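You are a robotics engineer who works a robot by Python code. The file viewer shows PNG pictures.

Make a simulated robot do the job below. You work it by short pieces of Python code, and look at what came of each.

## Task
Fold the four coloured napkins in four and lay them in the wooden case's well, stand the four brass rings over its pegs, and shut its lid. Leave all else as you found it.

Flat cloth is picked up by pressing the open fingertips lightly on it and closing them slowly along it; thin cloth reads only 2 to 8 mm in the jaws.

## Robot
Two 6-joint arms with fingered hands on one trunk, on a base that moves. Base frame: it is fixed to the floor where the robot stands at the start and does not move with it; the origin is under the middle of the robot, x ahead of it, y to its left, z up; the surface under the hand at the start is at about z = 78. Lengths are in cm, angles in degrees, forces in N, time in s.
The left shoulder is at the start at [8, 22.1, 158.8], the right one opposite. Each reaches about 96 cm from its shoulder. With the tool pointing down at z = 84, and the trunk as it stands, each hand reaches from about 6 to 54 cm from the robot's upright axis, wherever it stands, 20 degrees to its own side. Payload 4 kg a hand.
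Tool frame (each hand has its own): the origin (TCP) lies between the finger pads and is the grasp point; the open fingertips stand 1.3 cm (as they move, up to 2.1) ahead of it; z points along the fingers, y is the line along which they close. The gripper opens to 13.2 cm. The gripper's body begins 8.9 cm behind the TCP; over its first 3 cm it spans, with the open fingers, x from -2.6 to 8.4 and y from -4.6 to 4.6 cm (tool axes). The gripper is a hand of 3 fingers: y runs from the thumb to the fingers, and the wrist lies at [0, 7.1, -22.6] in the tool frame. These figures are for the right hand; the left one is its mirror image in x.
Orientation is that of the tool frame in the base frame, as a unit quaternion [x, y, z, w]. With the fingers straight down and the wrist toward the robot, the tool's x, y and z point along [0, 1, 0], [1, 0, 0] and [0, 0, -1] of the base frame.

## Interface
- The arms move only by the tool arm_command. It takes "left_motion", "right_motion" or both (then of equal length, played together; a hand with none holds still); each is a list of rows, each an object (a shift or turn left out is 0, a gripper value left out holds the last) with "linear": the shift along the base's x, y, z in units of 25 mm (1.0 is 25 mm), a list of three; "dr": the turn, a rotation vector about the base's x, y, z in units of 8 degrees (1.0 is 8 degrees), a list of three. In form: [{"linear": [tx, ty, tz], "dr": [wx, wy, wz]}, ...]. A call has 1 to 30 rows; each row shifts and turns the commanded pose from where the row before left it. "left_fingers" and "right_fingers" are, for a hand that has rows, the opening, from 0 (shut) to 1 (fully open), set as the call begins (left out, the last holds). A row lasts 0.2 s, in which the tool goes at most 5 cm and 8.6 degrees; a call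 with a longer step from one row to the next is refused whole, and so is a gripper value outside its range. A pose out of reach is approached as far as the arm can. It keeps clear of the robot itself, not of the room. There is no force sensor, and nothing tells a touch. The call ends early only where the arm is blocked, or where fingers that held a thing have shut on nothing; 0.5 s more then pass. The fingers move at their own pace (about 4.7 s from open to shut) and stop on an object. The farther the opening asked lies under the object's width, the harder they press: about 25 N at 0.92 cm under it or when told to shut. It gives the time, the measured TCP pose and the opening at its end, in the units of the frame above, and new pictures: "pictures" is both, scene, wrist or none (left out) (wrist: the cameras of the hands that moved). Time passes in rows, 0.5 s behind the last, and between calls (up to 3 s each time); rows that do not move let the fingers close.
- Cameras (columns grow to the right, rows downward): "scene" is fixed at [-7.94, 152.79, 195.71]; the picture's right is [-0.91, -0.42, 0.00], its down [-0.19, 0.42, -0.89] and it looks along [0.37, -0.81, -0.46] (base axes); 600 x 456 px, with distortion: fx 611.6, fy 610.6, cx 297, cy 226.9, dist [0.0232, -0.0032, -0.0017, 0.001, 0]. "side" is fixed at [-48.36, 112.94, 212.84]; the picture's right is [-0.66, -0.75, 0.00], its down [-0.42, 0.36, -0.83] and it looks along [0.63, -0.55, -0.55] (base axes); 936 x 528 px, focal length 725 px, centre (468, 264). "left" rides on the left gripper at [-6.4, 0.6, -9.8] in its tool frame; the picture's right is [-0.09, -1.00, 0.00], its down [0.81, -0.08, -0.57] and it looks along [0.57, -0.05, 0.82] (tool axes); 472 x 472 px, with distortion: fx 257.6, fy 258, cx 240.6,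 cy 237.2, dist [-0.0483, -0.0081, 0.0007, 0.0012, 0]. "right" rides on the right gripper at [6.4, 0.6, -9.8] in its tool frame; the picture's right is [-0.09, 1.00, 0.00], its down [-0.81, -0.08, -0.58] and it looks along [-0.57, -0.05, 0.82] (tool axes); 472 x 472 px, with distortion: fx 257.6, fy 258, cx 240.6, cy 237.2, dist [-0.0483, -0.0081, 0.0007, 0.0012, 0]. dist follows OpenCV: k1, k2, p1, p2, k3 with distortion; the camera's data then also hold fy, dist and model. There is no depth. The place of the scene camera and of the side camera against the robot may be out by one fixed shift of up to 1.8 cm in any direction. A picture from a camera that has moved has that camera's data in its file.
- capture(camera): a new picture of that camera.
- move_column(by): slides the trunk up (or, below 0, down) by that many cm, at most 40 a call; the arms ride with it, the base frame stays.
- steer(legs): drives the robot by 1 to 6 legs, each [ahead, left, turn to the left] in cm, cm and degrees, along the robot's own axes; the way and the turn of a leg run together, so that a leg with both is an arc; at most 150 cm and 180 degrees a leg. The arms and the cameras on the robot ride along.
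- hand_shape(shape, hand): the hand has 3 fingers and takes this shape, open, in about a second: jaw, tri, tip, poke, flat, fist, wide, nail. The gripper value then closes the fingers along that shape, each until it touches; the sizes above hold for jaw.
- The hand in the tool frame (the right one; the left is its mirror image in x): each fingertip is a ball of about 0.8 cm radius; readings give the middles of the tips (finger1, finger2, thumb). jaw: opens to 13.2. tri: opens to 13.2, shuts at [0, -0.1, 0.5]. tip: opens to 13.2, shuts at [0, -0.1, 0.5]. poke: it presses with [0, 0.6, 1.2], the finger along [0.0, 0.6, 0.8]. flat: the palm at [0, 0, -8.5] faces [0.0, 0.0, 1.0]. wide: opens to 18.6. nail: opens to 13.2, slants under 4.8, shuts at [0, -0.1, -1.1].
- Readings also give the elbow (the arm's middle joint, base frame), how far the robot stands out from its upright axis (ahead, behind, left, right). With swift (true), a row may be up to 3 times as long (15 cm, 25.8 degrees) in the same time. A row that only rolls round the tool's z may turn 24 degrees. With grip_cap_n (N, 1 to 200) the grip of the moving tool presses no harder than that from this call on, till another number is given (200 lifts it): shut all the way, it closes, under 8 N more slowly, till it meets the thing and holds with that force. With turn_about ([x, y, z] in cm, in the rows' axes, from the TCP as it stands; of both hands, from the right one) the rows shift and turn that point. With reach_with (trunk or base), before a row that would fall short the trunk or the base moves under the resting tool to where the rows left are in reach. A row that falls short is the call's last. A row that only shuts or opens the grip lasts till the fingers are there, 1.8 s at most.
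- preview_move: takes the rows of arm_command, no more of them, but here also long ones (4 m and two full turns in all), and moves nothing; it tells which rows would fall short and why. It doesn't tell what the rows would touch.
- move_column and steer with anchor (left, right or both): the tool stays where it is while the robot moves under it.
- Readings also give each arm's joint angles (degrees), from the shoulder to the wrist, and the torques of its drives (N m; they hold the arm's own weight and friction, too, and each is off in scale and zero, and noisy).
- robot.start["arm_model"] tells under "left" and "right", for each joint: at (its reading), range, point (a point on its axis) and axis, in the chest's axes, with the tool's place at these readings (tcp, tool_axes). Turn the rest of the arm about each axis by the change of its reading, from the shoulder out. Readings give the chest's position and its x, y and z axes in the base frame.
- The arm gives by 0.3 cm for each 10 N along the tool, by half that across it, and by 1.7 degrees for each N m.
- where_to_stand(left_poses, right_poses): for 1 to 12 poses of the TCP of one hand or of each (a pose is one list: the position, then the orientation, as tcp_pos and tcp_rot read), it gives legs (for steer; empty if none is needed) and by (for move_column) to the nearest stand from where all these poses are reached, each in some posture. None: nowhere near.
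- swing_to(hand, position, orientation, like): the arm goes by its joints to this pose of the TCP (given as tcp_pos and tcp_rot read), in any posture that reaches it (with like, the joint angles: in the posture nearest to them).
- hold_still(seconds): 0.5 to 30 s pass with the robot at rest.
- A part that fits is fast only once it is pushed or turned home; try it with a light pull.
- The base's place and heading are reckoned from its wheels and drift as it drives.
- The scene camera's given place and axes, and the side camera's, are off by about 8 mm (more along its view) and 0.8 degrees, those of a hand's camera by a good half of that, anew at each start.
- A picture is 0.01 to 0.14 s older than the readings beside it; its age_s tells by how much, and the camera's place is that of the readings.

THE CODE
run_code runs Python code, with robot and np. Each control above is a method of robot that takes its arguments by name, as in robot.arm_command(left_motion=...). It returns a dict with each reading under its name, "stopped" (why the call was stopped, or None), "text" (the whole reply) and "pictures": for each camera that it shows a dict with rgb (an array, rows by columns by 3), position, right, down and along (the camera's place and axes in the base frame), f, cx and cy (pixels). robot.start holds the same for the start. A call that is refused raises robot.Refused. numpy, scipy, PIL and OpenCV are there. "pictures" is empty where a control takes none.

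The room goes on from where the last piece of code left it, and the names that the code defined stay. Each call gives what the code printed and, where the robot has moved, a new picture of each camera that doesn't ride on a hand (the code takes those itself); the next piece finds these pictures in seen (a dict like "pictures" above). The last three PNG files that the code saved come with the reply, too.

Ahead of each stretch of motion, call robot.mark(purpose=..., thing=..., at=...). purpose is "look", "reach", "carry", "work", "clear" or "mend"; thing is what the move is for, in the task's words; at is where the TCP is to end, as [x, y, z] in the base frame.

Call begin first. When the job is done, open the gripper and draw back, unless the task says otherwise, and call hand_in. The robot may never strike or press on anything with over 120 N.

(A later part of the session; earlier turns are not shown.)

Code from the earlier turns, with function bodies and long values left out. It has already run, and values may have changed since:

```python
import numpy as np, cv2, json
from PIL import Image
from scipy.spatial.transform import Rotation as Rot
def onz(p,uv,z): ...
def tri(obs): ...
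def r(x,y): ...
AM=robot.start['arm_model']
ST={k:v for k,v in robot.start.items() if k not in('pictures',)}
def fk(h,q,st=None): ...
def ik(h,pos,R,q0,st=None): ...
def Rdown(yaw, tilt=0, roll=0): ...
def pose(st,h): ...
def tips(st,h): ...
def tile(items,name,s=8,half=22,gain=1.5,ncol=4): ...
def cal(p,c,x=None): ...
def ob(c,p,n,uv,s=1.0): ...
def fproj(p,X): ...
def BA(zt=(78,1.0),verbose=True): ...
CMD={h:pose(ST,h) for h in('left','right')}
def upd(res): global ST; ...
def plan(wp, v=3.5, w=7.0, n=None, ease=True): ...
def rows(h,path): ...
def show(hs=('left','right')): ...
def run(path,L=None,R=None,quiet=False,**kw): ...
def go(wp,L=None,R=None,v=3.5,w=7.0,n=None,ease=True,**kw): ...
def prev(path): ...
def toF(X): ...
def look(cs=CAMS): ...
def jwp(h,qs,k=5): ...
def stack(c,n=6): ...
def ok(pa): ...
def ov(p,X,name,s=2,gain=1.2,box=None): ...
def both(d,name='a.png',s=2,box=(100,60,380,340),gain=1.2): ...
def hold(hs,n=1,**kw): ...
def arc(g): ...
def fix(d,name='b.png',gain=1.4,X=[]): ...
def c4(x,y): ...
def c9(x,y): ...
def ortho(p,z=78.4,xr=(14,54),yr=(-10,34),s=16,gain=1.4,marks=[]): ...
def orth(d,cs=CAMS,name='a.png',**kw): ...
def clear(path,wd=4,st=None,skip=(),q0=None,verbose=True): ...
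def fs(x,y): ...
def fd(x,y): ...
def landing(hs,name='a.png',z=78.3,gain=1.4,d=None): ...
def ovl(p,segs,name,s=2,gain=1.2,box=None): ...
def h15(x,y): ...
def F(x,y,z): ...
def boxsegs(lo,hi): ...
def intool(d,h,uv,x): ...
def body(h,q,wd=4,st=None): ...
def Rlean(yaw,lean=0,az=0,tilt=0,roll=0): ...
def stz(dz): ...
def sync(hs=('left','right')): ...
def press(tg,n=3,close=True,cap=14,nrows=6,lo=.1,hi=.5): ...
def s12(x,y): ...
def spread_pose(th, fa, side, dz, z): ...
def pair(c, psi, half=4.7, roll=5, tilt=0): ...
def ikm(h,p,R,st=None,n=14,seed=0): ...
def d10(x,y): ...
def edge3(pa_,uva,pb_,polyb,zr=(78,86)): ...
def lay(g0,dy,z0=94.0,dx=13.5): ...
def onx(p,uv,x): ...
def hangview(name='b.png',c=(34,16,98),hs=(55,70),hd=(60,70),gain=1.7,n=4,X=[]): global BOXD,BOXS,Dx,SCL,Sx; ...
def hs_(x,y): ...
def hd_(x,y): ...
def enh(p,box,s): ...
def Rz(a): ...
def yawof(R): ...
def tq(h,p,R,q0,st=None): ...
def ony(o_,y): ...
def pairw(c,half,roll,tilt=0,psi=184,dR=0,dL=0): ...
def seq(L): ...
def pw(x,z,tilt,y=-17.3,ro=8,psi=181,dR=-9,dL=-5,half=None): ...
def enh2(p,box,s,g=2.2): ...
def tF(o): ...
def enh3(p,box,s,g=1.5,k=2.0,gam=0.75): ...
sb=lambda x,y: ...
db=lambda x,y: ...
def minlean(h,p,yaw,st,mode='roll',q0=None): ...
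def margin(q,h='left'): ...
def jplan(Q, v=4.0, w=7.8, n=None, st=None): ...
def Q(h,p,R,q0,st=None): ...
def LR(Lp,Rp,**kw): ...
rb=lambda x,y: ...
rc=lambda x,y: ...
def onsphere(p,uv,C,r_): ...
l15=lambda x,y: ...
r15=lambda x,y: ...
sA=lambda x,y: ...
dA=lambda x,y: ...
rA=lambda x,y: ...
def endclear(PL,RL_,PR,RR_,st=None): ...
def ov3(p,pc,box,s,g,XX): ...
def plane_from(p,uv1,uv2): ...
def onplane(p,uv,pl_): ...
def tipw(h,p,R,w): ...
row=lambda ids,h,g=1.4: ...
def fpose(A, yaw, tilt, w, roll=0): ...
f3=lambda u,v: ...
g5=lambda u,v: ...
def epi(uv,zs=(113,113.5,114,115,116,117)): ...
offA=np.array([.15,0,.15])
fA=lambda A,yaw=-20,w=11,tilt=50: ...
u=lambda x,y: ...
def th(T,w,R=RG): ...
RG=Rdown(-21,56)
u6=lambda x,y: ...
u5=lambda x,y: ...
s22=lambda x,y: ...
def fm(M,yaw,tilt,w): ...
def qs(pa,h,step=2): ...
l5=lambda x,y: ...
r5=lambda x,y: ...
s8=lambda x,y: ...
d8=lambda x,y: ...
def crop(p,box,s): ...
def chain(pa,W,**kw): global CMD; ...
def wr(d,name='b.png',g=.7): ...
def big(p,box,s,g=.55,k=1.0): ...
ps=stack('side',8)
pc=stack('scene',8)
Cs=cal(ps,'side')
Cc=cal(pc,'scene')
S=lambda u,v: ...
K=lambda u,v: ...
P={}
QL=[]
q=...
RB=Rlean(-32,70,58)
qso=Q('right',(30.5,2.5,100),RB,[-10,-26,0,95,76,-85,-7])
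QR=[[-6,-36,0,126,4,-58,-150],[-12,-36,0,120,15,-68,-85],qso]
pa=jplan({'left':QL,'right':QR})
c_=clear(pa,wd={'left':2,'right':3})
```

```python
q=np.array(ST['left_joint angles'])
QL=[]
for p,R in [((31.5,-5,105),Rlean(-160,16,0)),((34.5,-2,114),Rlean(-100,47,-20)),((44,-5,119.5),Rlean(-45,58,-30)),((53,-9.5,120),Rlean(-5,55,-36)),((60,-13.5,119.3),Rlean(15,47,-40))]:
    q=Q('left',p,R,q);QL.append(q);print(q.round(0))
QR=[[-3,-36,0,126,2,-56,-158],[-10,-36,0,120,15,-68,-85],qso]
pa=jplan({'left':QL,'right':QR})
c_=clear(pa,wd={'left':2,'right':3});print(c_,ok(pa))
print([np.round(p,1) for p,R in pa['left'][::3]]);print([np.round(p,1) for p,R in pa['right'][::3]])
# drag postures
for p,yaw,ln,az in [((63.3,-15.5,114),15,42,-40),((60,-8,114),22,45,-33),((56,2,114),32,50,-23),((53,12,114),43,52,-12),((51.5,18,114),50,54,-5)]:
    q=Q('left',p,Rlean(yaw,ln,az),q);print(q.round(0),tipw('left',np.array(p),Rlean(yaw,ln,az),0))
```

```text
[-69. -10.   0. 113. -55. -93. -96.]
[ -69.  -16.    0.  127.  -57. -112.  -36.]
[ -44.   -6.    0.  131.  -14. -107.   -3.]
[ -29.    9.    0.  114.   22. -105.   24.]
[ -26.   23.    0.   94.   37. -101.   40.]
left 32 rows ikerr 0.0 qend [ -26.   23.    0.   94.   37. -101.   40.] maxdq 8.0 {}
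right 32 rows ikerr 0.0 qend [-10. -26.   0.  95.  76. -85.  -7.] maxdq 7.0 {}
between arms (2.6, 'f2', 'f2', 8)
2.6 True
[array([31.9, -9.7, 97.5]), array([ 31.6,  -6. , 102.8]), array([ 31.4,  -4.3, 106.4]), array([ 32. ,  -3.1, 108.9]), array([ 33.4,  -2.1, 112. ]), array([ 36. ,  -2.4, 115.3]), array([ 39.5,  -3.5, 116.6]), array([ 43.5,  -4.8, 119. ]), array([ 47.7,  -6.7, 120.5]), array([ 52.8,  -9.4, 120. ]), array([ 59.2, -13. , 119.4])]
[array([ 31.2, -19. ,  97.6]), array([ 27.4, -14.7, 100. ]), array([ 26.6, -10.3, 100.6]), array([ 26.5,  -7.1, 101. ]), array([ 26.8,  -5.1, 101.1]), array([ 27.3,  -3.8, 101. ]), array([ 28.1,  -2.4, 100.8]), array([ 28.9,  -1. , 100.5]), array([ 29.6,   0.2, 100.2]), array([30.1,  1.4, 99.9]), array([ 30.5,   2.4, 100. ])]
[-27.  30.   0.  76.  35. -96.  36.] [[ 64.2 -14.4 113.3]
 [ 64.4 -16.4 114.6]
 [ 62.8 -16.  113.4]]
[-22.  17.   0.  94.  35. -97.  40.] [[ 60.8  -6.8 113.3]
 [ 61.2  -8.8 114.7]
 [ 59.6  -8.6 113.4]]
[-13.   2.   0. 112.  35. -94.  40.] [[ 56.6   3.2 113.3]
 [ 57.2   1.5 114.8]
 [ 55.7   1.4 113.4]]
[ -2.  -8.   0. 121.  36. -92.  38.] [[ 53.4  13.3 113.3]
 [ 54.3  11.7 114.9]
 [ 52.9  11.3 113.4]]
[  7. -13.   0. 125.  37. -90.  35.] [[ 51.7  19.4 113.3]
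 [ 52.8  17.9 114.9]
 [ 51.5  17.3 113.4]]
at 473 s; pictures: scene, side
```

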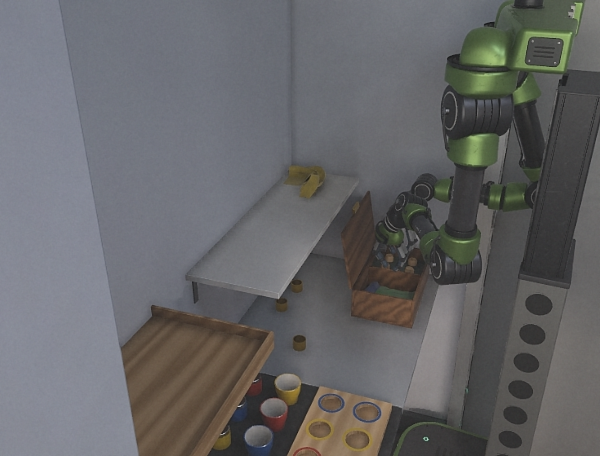

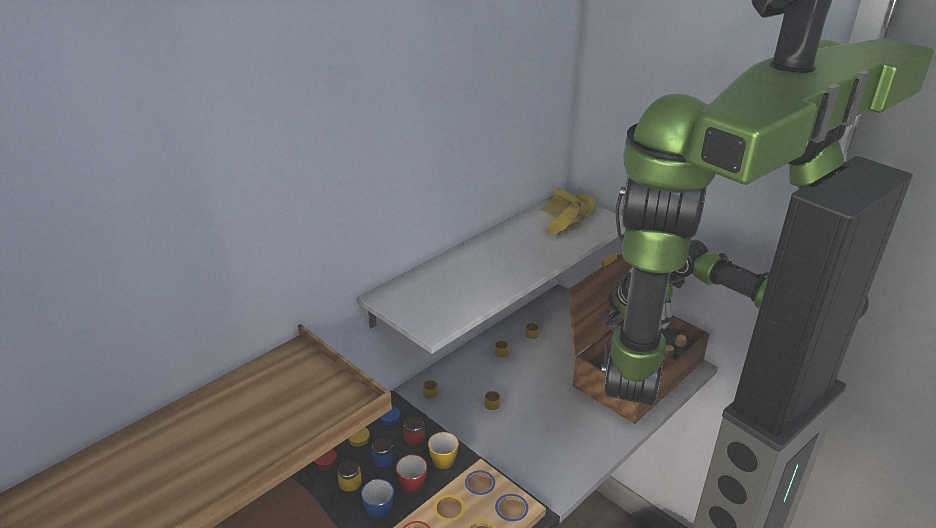

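```python
pa=jplan({'left':QL,'right':QR},n=30)
mx=max(np.degrees(Rot.from_matrix(b[1]@a[1].T).magnitude()) for h in pa for a,b in zip([CMD[h]]+pa[h][:-1],pa[h]));print(mx)
c_=clear(pa,wd={'left':2,'right':3},verbose=False);o_=ok(pa);print(c_,o_)
if c_>1 and o_ and mx<8.5:
    robot.mark(purpose='reach',thing='yellow napkin',at=[63.3,-15.5,114.2])
    run(pa,R=2.95)
    d=look()
    pl=stack('left',6)
    Image.fromarray(big(pl,(0,0,472,472),3,.9,1.1)).save('c.png')
```

```text
8.231535010839961
2.6 True
left pos [ 59.98 -13.56 119.31] err [-0.02 -0.06  0.01] rot err [ 0.15  0.06 -0.08] w 1.94 q [-26.4, 22.9, 0.0, 94.0, 36.5, -101.7, 40.4] tq [0.23, 16.62, 0.85, 7.94, 0.17, 0.6, 0.06]
right pos [ 30.51   2.58 100.14] err [0.01 0.08 0.14] rot err [-0.09  0.09  0.28] w 2.95 q [-9.8, -26.3, 0.0, 95.8, 75.5, -85.0, -6.6] tq [1.41, 0.03, -0.48, 7.91, 1.0, -0.31, -0.15]
t 479.4 stopped None chest [0.2, -0.08, 158.75]
pic set 114
at 479 s; pictures: scene, side, c.png
```

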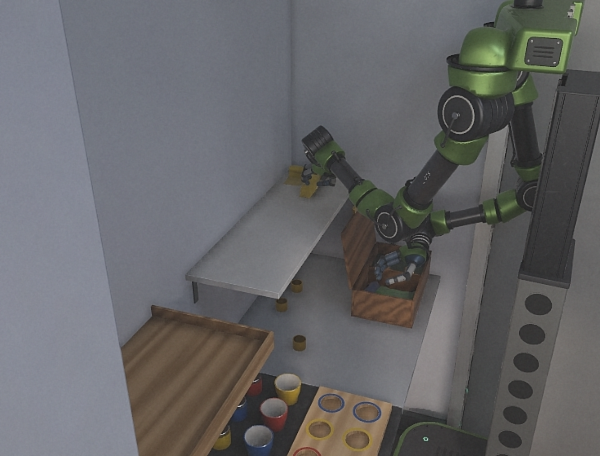

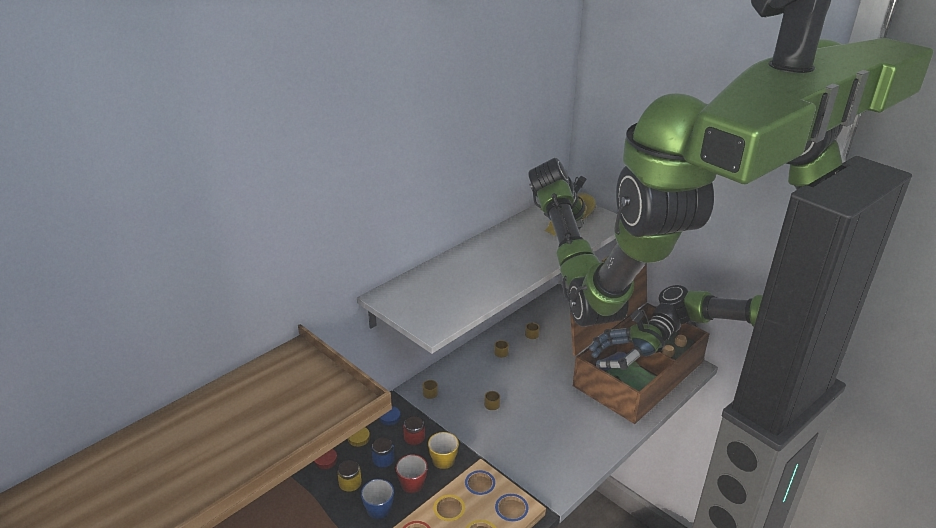

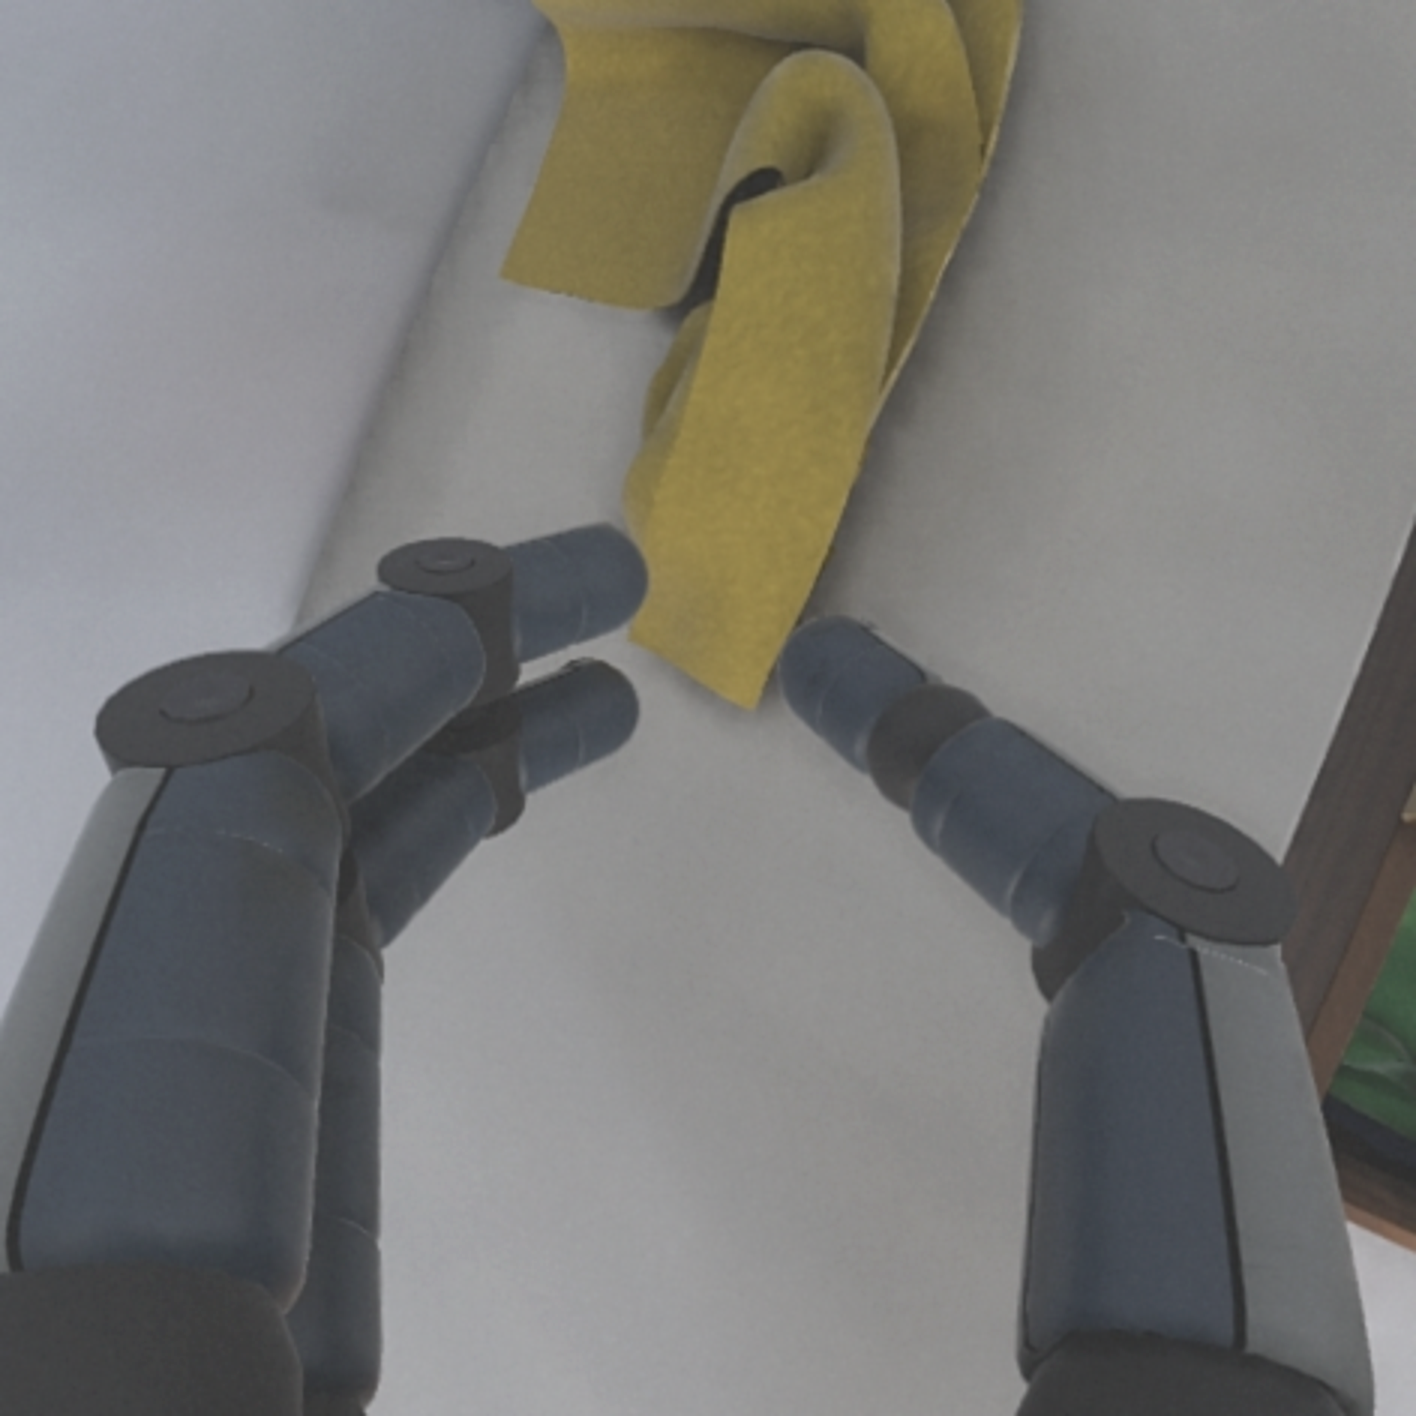

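```python
Cl=cal(pl,'left');U=lambda u,v:(u/3-.5,v/3-.5)
for nm,a,b,c in [('A',(90,305),(842,350),(500,277)),('B1',(132,497),(982,463),(628,640)),('B2',(218,547),(1077,482),(751,711)),('base',(360,290),(1090,267),(731,205)),('bulge',(192,400),(1003,372),(625,490))]:
    X,e=tri([(Cs,S(*a)),(Cc,K(*b)),(Cl,U(*c))]);P[nm]=X;print(nm,X,e, onz(Cl,U(*c),113.2))
Image.fromarray(big(pl,(180,80,320,250),8,1.0,1.35)).save('d.png')
```

```text
A [ 74.43 -21.08 113.07] [0.16, 0.24, 0.25] [ 74.67 -21.06 113.2 ]
B1 [ 65.08 -13.34 113.23] [0.14, 0.11, 0.12] [ 65.21 -13.28 113.2 ]
B2 [ 61.33 -13.18 113.25] [0.1, 0.12, 0.12] [ 61.46 -13.13 113.2 ]
base [ 64.44 -21.79 117.71] [0.38, 0.08, 0.32] [ 68.29 -24.58 113.2 ]
bulge [ 65.57 -16.3  115.41] [0.11, 0.02, 0.08] [ 67.26 -16.66 113.2 ]
at 479 s; pictures: d.png
```

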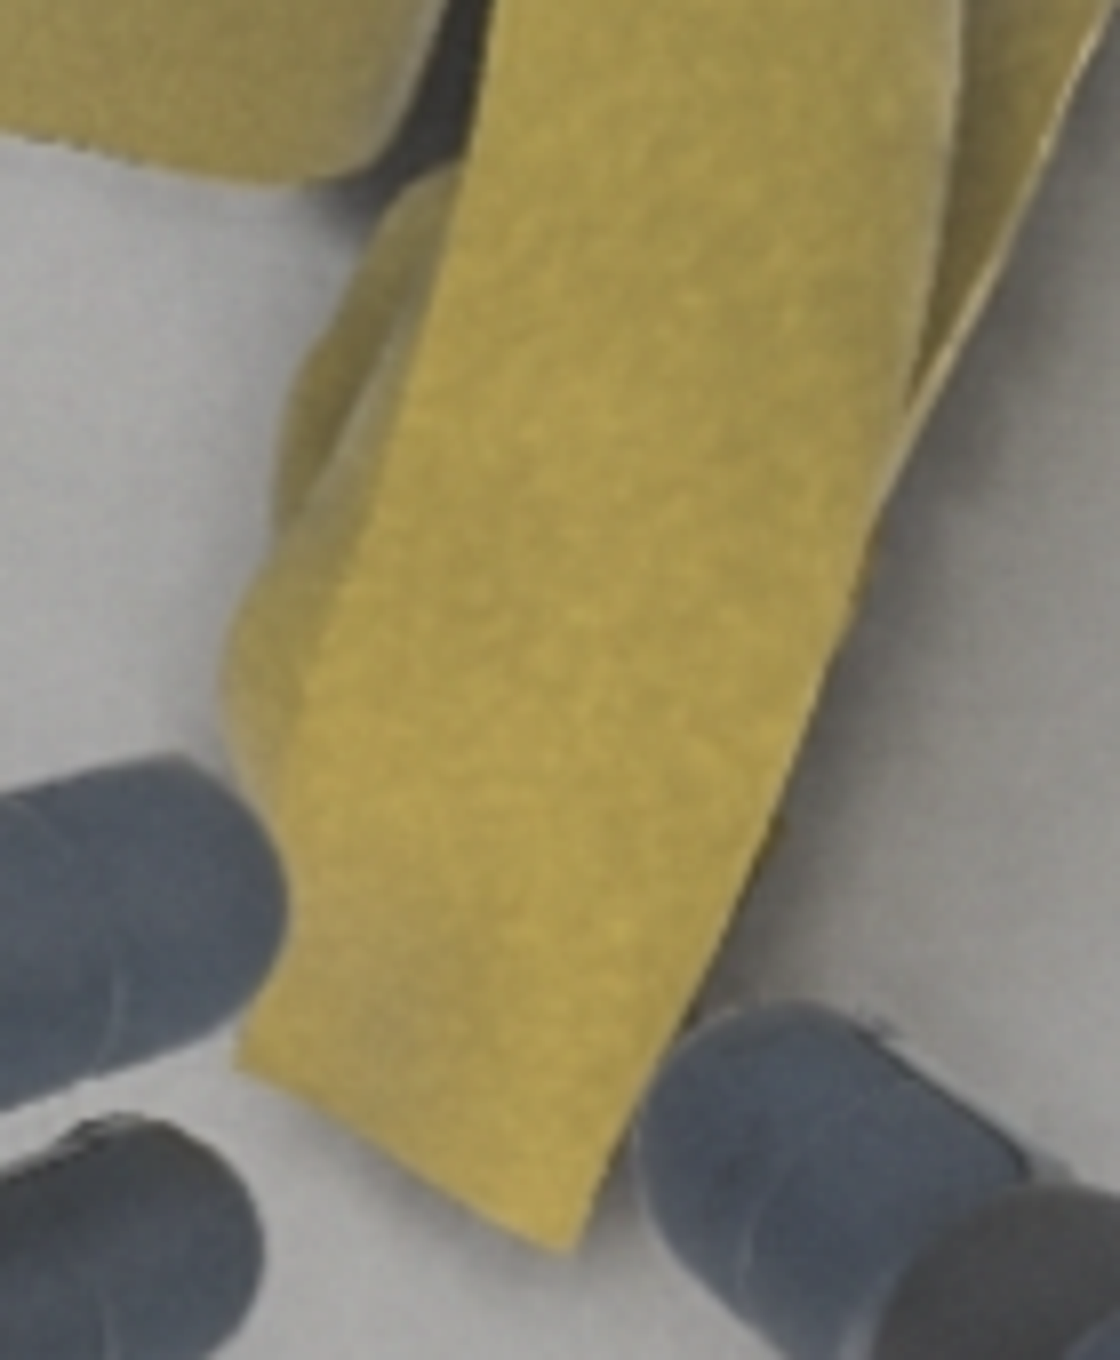

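```python
from scipy.optimize import brentq
def dragpose(M,az,lean,w=.4,ft=None):
    g=w/2+.85;f1,tb=(np.array([1.2,g,.5]),np.array([0,-g,.4])) if ft is None else ft
    ph=brentq(lambda ph:(Rlean(az+ph,lean,az)@(f1-tb))[2],20,89)
    R=Rlean(az+ph,lean,az);dv=R@(f1-tb)
    return (np.array(M,float)-R@((f1+tb)/2),R),ph,np.degrees(np.arctan2(dv[1],dv[0]))
q=np.array(ST['left_joint angles'])
for M,az,ln in [((63.2,-15,116.8),-70,38),((63.2,-15,113.75),-75,36),((64.5,-6,113.75),-78,38),((66.5,3,113.75),-72,38),((66,11,113.75),-55,38),((62,16.5,113.75),-28,40),((56,18.5,113.75),-5,43),((50,18.6,113.75),5,45)]:
    (p,R),ph,dr=dragpose(M,az,ln);q=Q('left',p,R,q);print(M,round(ph),round(dr),q.round(0))
print(F(49.2,15,113))
```

```text
IK! left [ 62.94 -15.22 117.47] 0.39 [ -24.   42.    0.   61.   35. -115.   11.]
(63.2, -15, 116.8) 57 16 [ -24.   42.    0.   61.   35. -115.   11.]
(63.2, -15, 113.75) 57 11 [ -24.   45.    0.   52.   31. -114.    4.]
IK! left [ 64.21  -6.19 114.42] 2.39 [ -15.   45.    0.   48.   29. -115.  -10.]
(64.5, -6, 113.75) 57 8 [ -15.   45.    0.   48.   29. -115.  -10.]
IK! left [ 66.23   2.79 114.42] 3.59 [  -7.   44.    0.   48.   28. -115.  -13.]
(66.5, 3, 113.75) 57 14 [  -7.   44.    0.   48.   28. -115.  -13.]
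IK! left [ 65.8   10.71 114.42] 4.04 [   1.   30.    0.   72.   34. -115.    3.]
(66, 11, 113.75) 57 31 [   1.   30.    0.   72.   34. -115.    3.]
IK! left [ 61.93  16.17 114.42] 0.26 [   6.   16.    0.   98.   40. -115.   29.]
(62, 16.5, 113.75) 57 58 [   6.   16.    0.   98.   40. -115.   29.]
(56, 18.5, 113.75) 58 82 [   5.    0.    0.  117.   37. -102.   47.]
(50, 18.6, 113.75) 58 92 [  2. -12.   0. 128.  32. -93.  56.]
[ 48.03  18.4  113.  ]
at 479 s; pictures: none, as the robot has not moved
```

```python
DR=[((64.5,-6,113.75),-72,46),((66.3,3,113.75),-62,48),((65.6,11,113.75),-46,48),((62,16.3,113.75),-24,46),((56,18.3,113.75),-4,46),((50,18.6,113.75),5,47)]
q=np.array(ST['left_joint angles'])
for M,az,ln in [((63.0,-14.9,116.8),-66,43),((63.25,-15,113.75),-73,42)]+DR:
    (p,R),ph,dr=dragpose(M,az,ln);q=Q('left',p,R,q);print(M,round(ph),round(dr),q.round(0))
pa=plan({'left':[dragpose((63.0,-14.7,116.8),-66,43)[0],dragpose((63.25,-15,115.2),-72,42)[0]]},v=2,w=6)
c_=clear(pa,wd=.4);o_=ok(pa);print(c_,o_)
if c_>.5 and o_:
    run(pa,L=.4)
    print(ST['left_fingertips'])
    d=look();pl=stack('left',6)
    Image.fromarray(big(pl,(0,0,472,472),3,.9,1.1)).save('c.png')
```

```text
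(63.0, -14.9, 116.8) 58 21 [ -23.   37.    0.   68.   39. -112.   14.]
(63.25, -15, 113.75) 58 13 [ -22.   41.    0.   57.   36. -111.    4.]
IK! left [ 64.21  -6.13 114.43] 0.47 [ -13.   36.    0.   64.   38. -115.   -3.]
(64.5, -6, 113.75) 58 15 [ -13.   36.    0.   64.   38. -115.   -3.]
IK! left [ 66.02   2.85 114.43] 0.61 [  -4.   31.    0.   71.   40. -115.   -1.]
(66.3, 3, 113.75) 58 25 [  -4.   31.    0.   71.   40. -115.   -1.]
IK! left [ 65.38  10.78 114.43] 0.0 [   4.   23.    0.   84.   42. -114.   10.]
(65.6, 11, 113.75) 58 41 [   4.   23.    0.   84.   42. -114.   10.]
(62, 16.3, 113.75) 58 63 [   7.   12.    0.  101.   42. -108.   29.]
(56, 18.3, 113.75) 58 83 [  5.  -2.   0. 118.  36. -98.  46.]
(50, 18.6, 113.75) 58 92 [  2. -13.   0. 128.  32. -91.  54.]
left 7 rows ikerr 0.0 qend [ -22.   41.    0.   60.   37. -113.    6.] maxdq 7.0 {'shelf': (0.9, 'f1', 6)}
between arms (14.7, 'fore', 'cam', 0)
0.9462639825360668 True
left pos [ 63.02 -15.22 115.9 ] err [ 0.05 -0.05  0.03] rot err [ 0.11  0.09 -0.16] w 0.36 q [-22.7, 40.3, 0.0, 60.6, 36.5, -113.1, 6.8] tq [1.09, 20.83, 0.67, 8.43, 0.47, 0.02, 0.11]
t 482.0 stopped None chest [0.31, -0.11, 158.75]
[[-1.18, 1.03, 0.61], [1.25, 1.02, 0.56], [0.05, -1.12, 0.44]]
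pic set 115
at 482 s; pictures: scene, side, c.png
```

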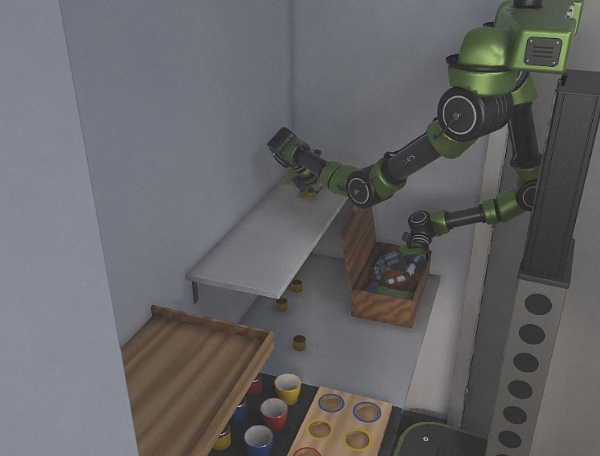

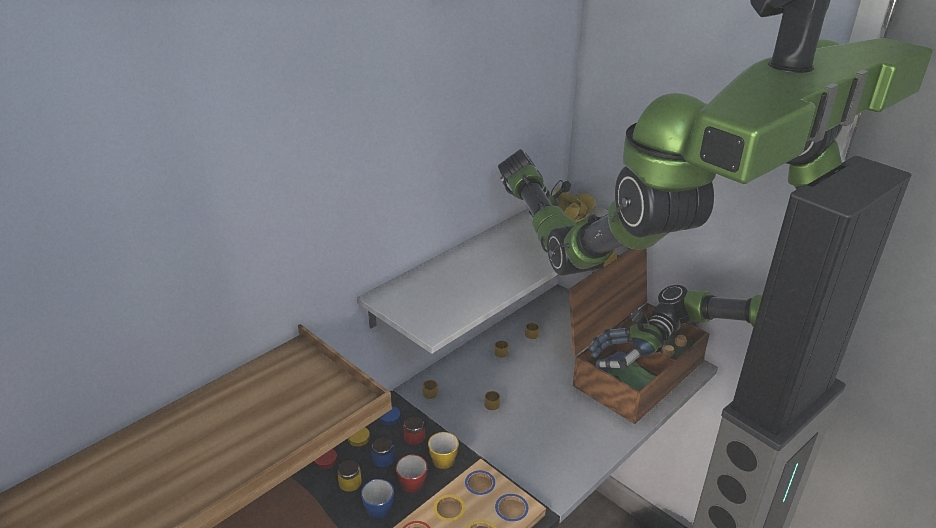

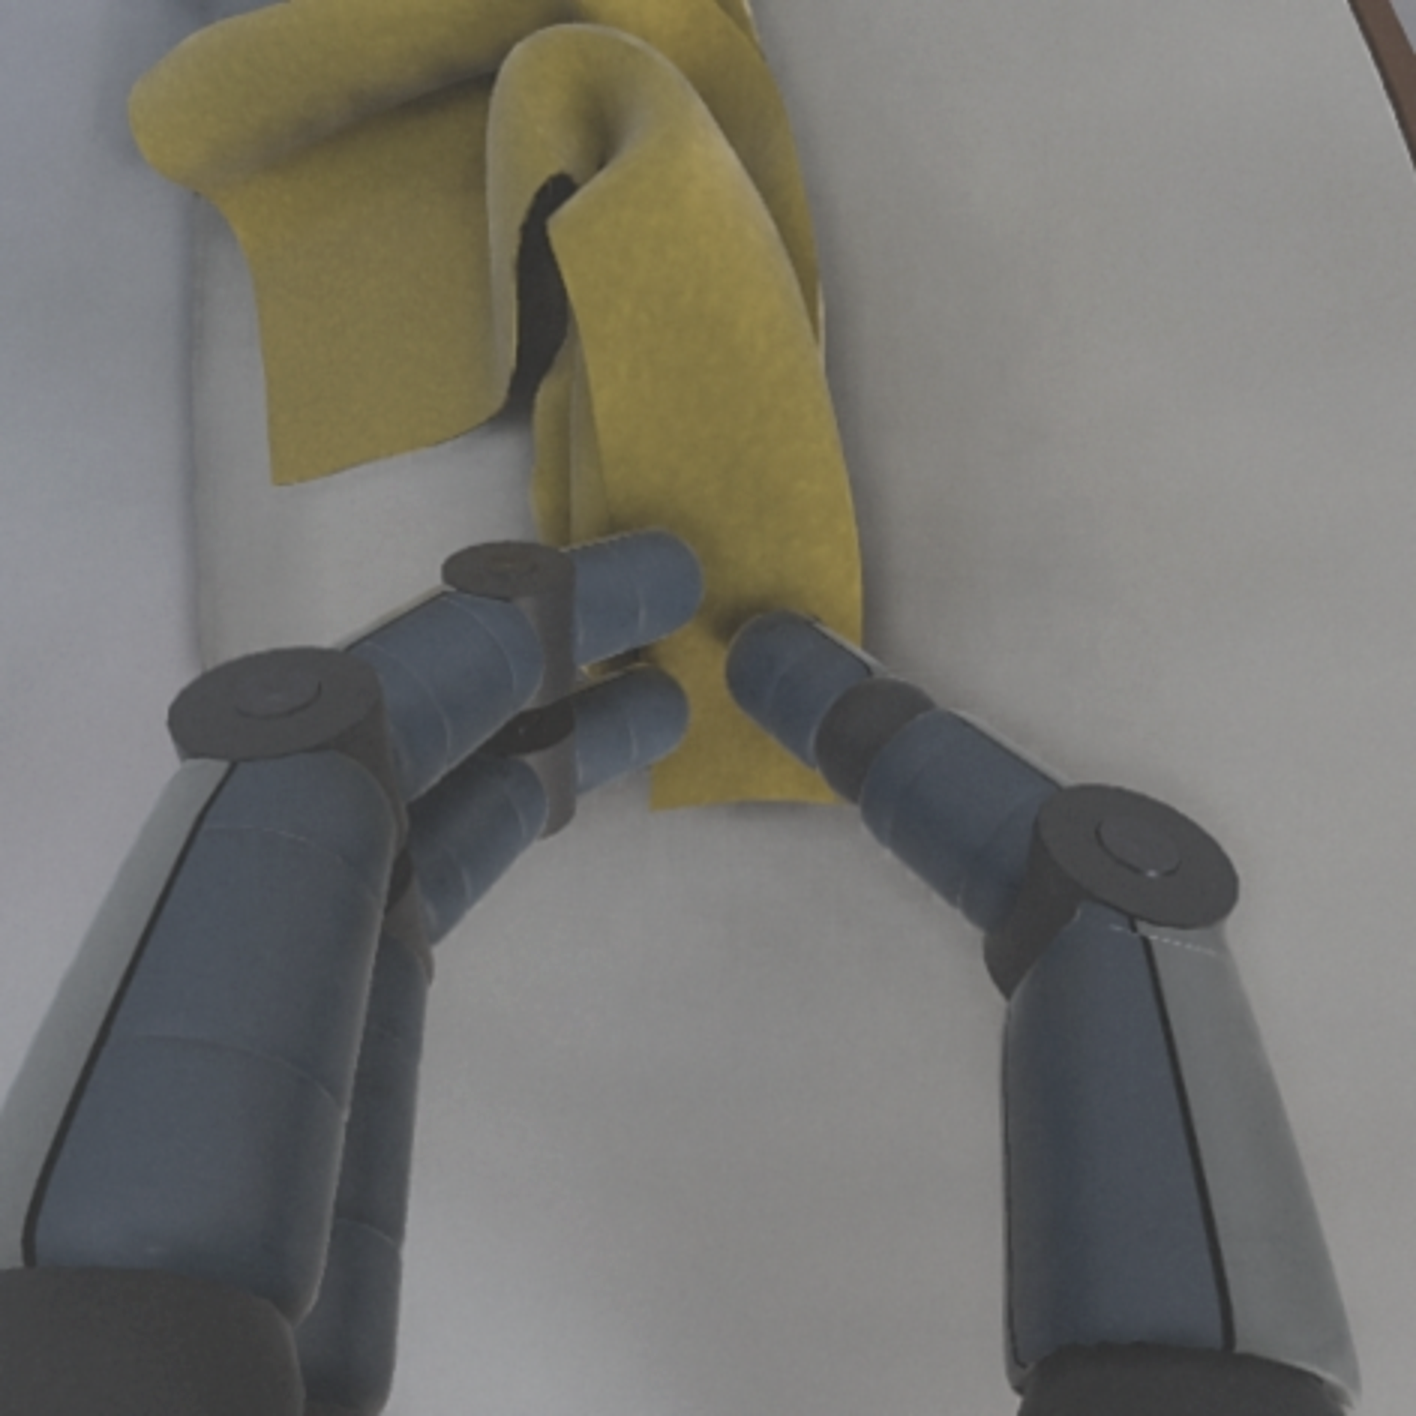

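```python
FT=(np.array([1.25,1.02,.56]),np.array([.05,-1.12,.44]))
dp=lambda M,az,ln:dragpose(M,az,ln,ft=FT)[0]
robot.mark(purpose='work',thing='yellow napkin',at=[51.5,18.6,114.3])
pa=plan({'left':[dp((63.25,-14.9,113.78),-73,43)]},n=2)
run(pa)
p,R=pose(ST,'left');print('tips',np.array(ST['left_fingertips'])@R.T+p)
DR=[((64.5,-6,113.78),-70,48),((66.3,3,113.78),-60,50),((65.6,11,113.78),-45,50),((62,16.3,113.78),-24,48),((56,18.3,113.78),-4,47),((51.5,18.6,113.78),4,47)]
pa=plan({'left':[dp(*x) for x in DR]},v=2.4,w=6)
print(clear(pa,wd=.4),ok(pa))
print([round(float((R@FT[0]+p)[2]),2) for p,R in pa['left']]);print([round(float((R@FT[1]+p)[2]),2) for p,R in pa['left']])
```

```text
left pos [ 62.94 -15.11 114.73] err [-0.04 -0.04  0.19] rot err [ 0.02 -0.19 -0.28] w 0.36 q [-22.3, 40.1, 0.0, 58.5, 36.4, -111.5, 3.6] tq [1.16, 19.14, 0.58, 6.5, -0.32, 0.03, 0.35]
t 482.9 stopped None chest [0.18, -0.1, 158.76]
tips [[ 63.61 -16.52 115.34]
 [ 64.41 -14.68 113.98]
 [ 62.03 -15.23 114.07]]
left 24 rows ikerr 0.0 qend [  3. -11.   0. 126.  33. -92.  53.] maxdq 5.0 {'shelf': (-0.4, 'f1', 0)}
between arms (19.5, 'fore', 'cam', 0)
-0.3984522492500986 True
[113.78, 113.78, 113.78, 113.78, 113.78, 113.78, 113.78, 113.78, 113.78, 113.78, 113.78, 113.78, 113.78, 113.78, 113.78, 113.78, 113.78, 113.78, 113.78, 113.78, 113.78, 113.78, 113.78, 113.78]
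[113.78, 113.78, 113.78, 113.78, 113.78, 113.78, 113.78, 113.78, 113.78, 113.78, 113.78, 113.78, 113.78, 113.78, 113.78, 113.78, 113.78, 113.78, 113.78, 113.78, 113.78, 113.78, 113.78, 113.78]
at 483 s; pictures: scene, side
```

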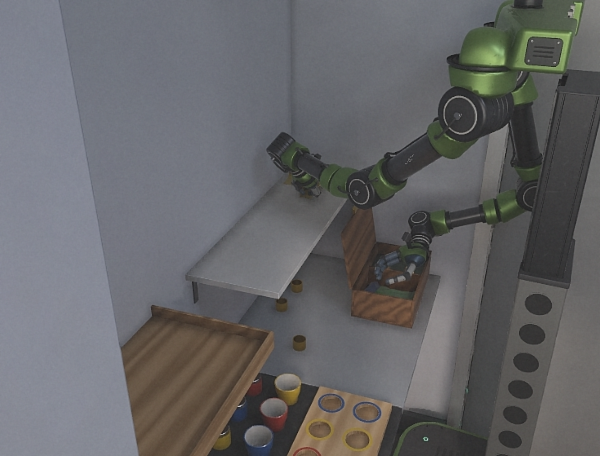

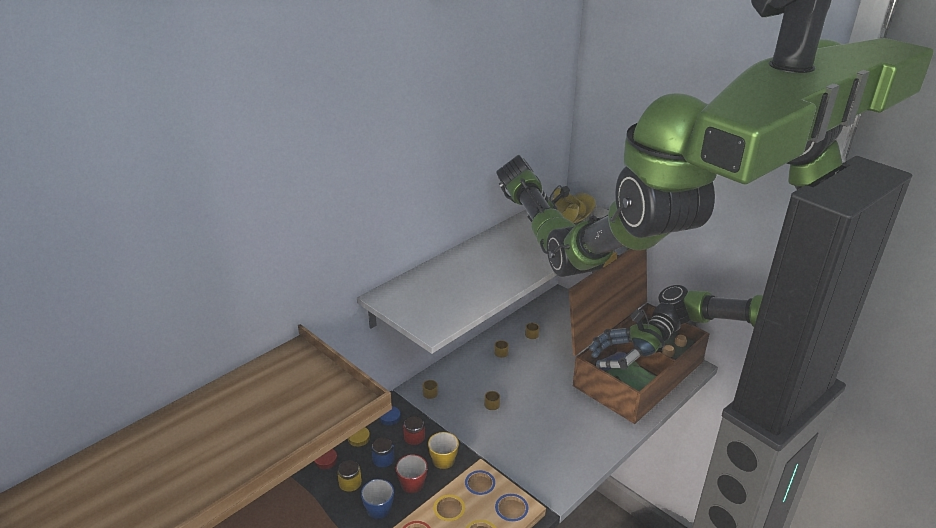

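```python
pA={'left':pa['left'][:12]};pB={'left':pa['left'][12:]}
run(pA)
d=look();pl=d['left']
A=big(pl,(0,0,472,472),2,.9,1.1);B=np.vstack([big(d['side'],(440,160,600,278),4,1,1.1),big(d['scene'],(200,140,360,258),4,1,1.1)])
Image.fromarray(np.hstack([A,B])).save('c.png')
```

```text
left pos [ 65.69   8.32 114.79] err [-0.02 -0.1   0.24] rot err [ 0.03 -0.05 -0.28] w 0.32 q [1.7, 24.2, 0.0, 82.3, 43.5, -114.1, 7.0] tq [2.37, 13.28, 0.66, 6.44, -0.78, -0.05, 0.59]
t 486.1 stopped None chest [0.16, -0.05, 158.75]
pic set 116
at 486 s; pictures: scene, side, c.png
```

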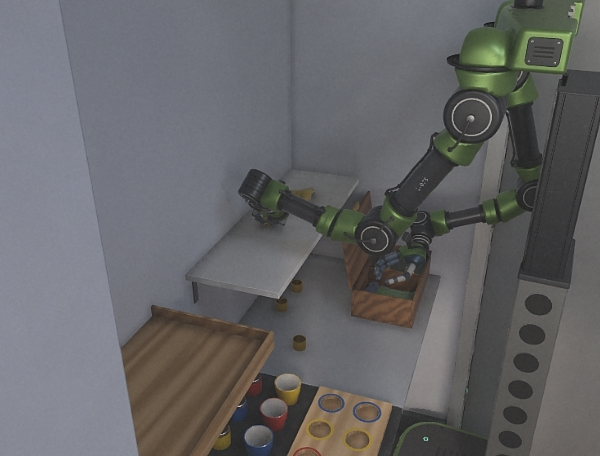

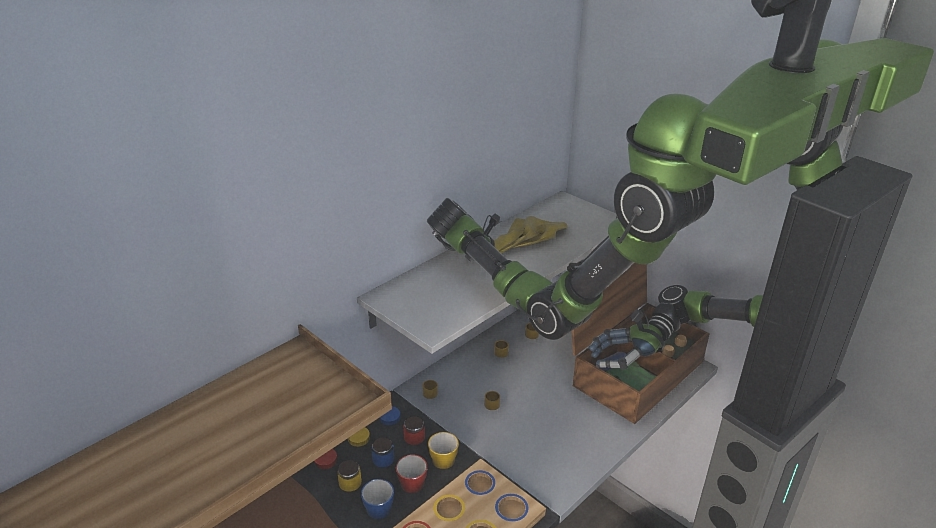

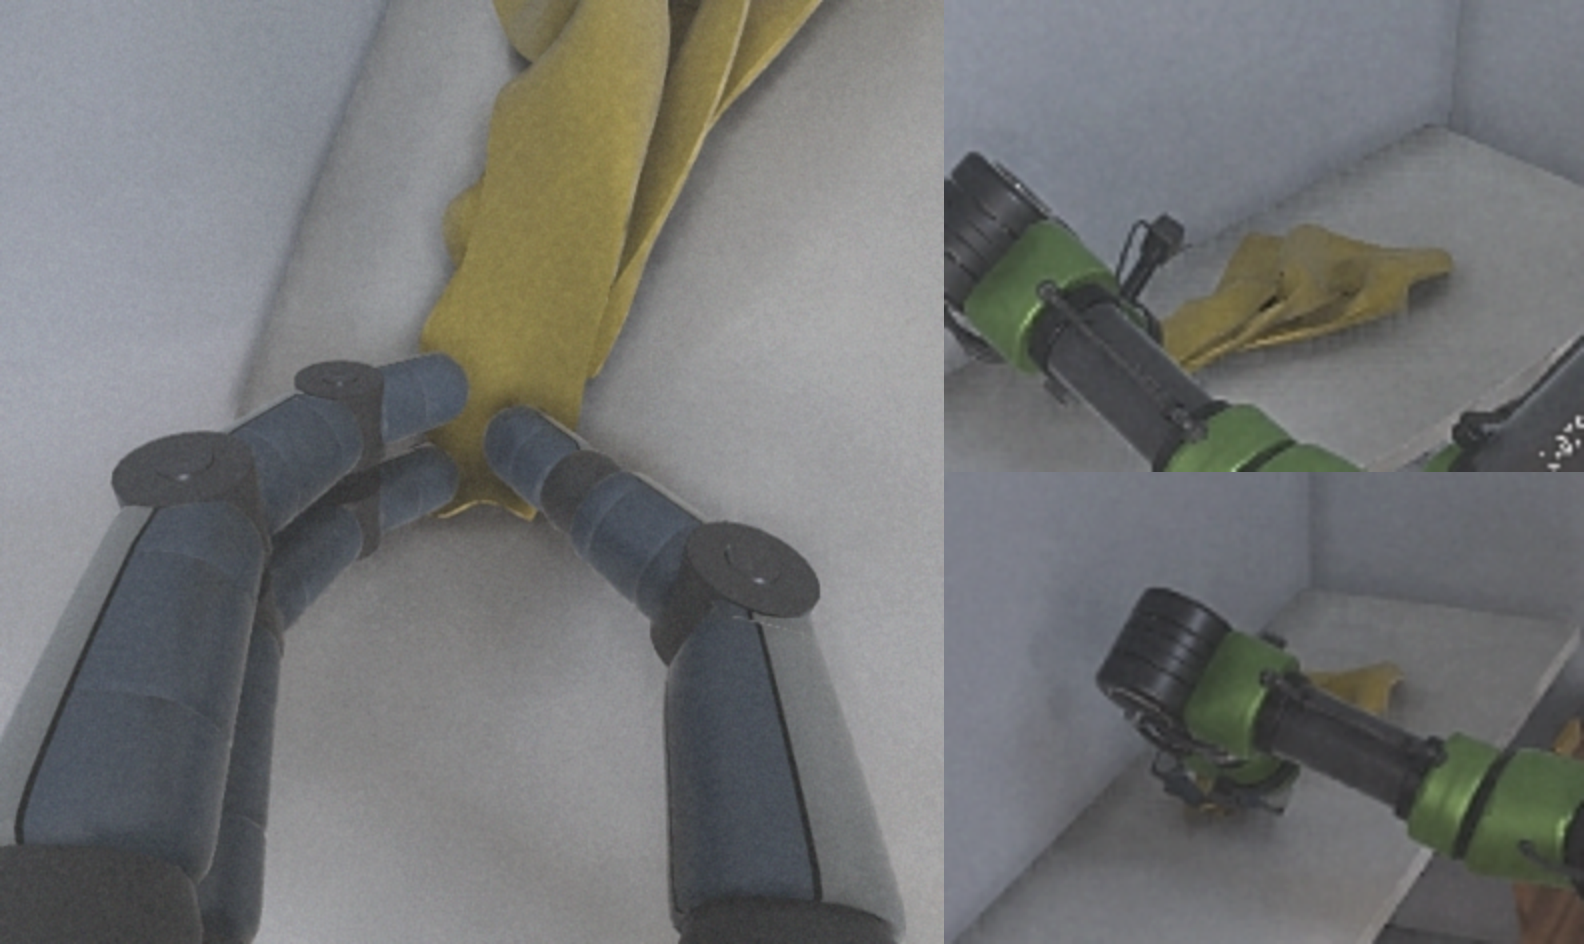

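```python
run(pB)
d=look();pl=stack('left',6)
A=big(pl,(0,0,472,472),2,.9,1.1);B=np.vstack([big(d['side'],(400,200,560,318),4,1,1.1),big(d['scene'],(190,180,350,298),4,1,1.1)])
Image.fromarray(np.hstack([A,B])).save('c.png')
Image.fromarray(big(pl,(150,100,370,320),6,1,1.3)).save('d.png')
p,R=pose(ST,'left');print('tips',np.array(ST['left_fingertips'])@R.T+p)
```

```text
left pos [ 51.62  18.35 114.8 ] err [0.07 0.05 0.26] rot err [-0.27  0.02 -0.23] w 0.4 q [2.8, -10.5, 0.0, 126.7, 32.9, -92.1, 53.4] tq [0.48, 2.33, 0.4, 6.38, -0.06, -0.15, 0.48]
t 488.9 stopped None chest [0.09, -0.01, 158.75]
pic set 117
tips [[ 53.1   18.7  115.51]
 [ 51.59  19.83 114.09]
 [ 51.56  17.36 114.13]]
at 489 s; pictures: scene, side, c.png, d.png
```

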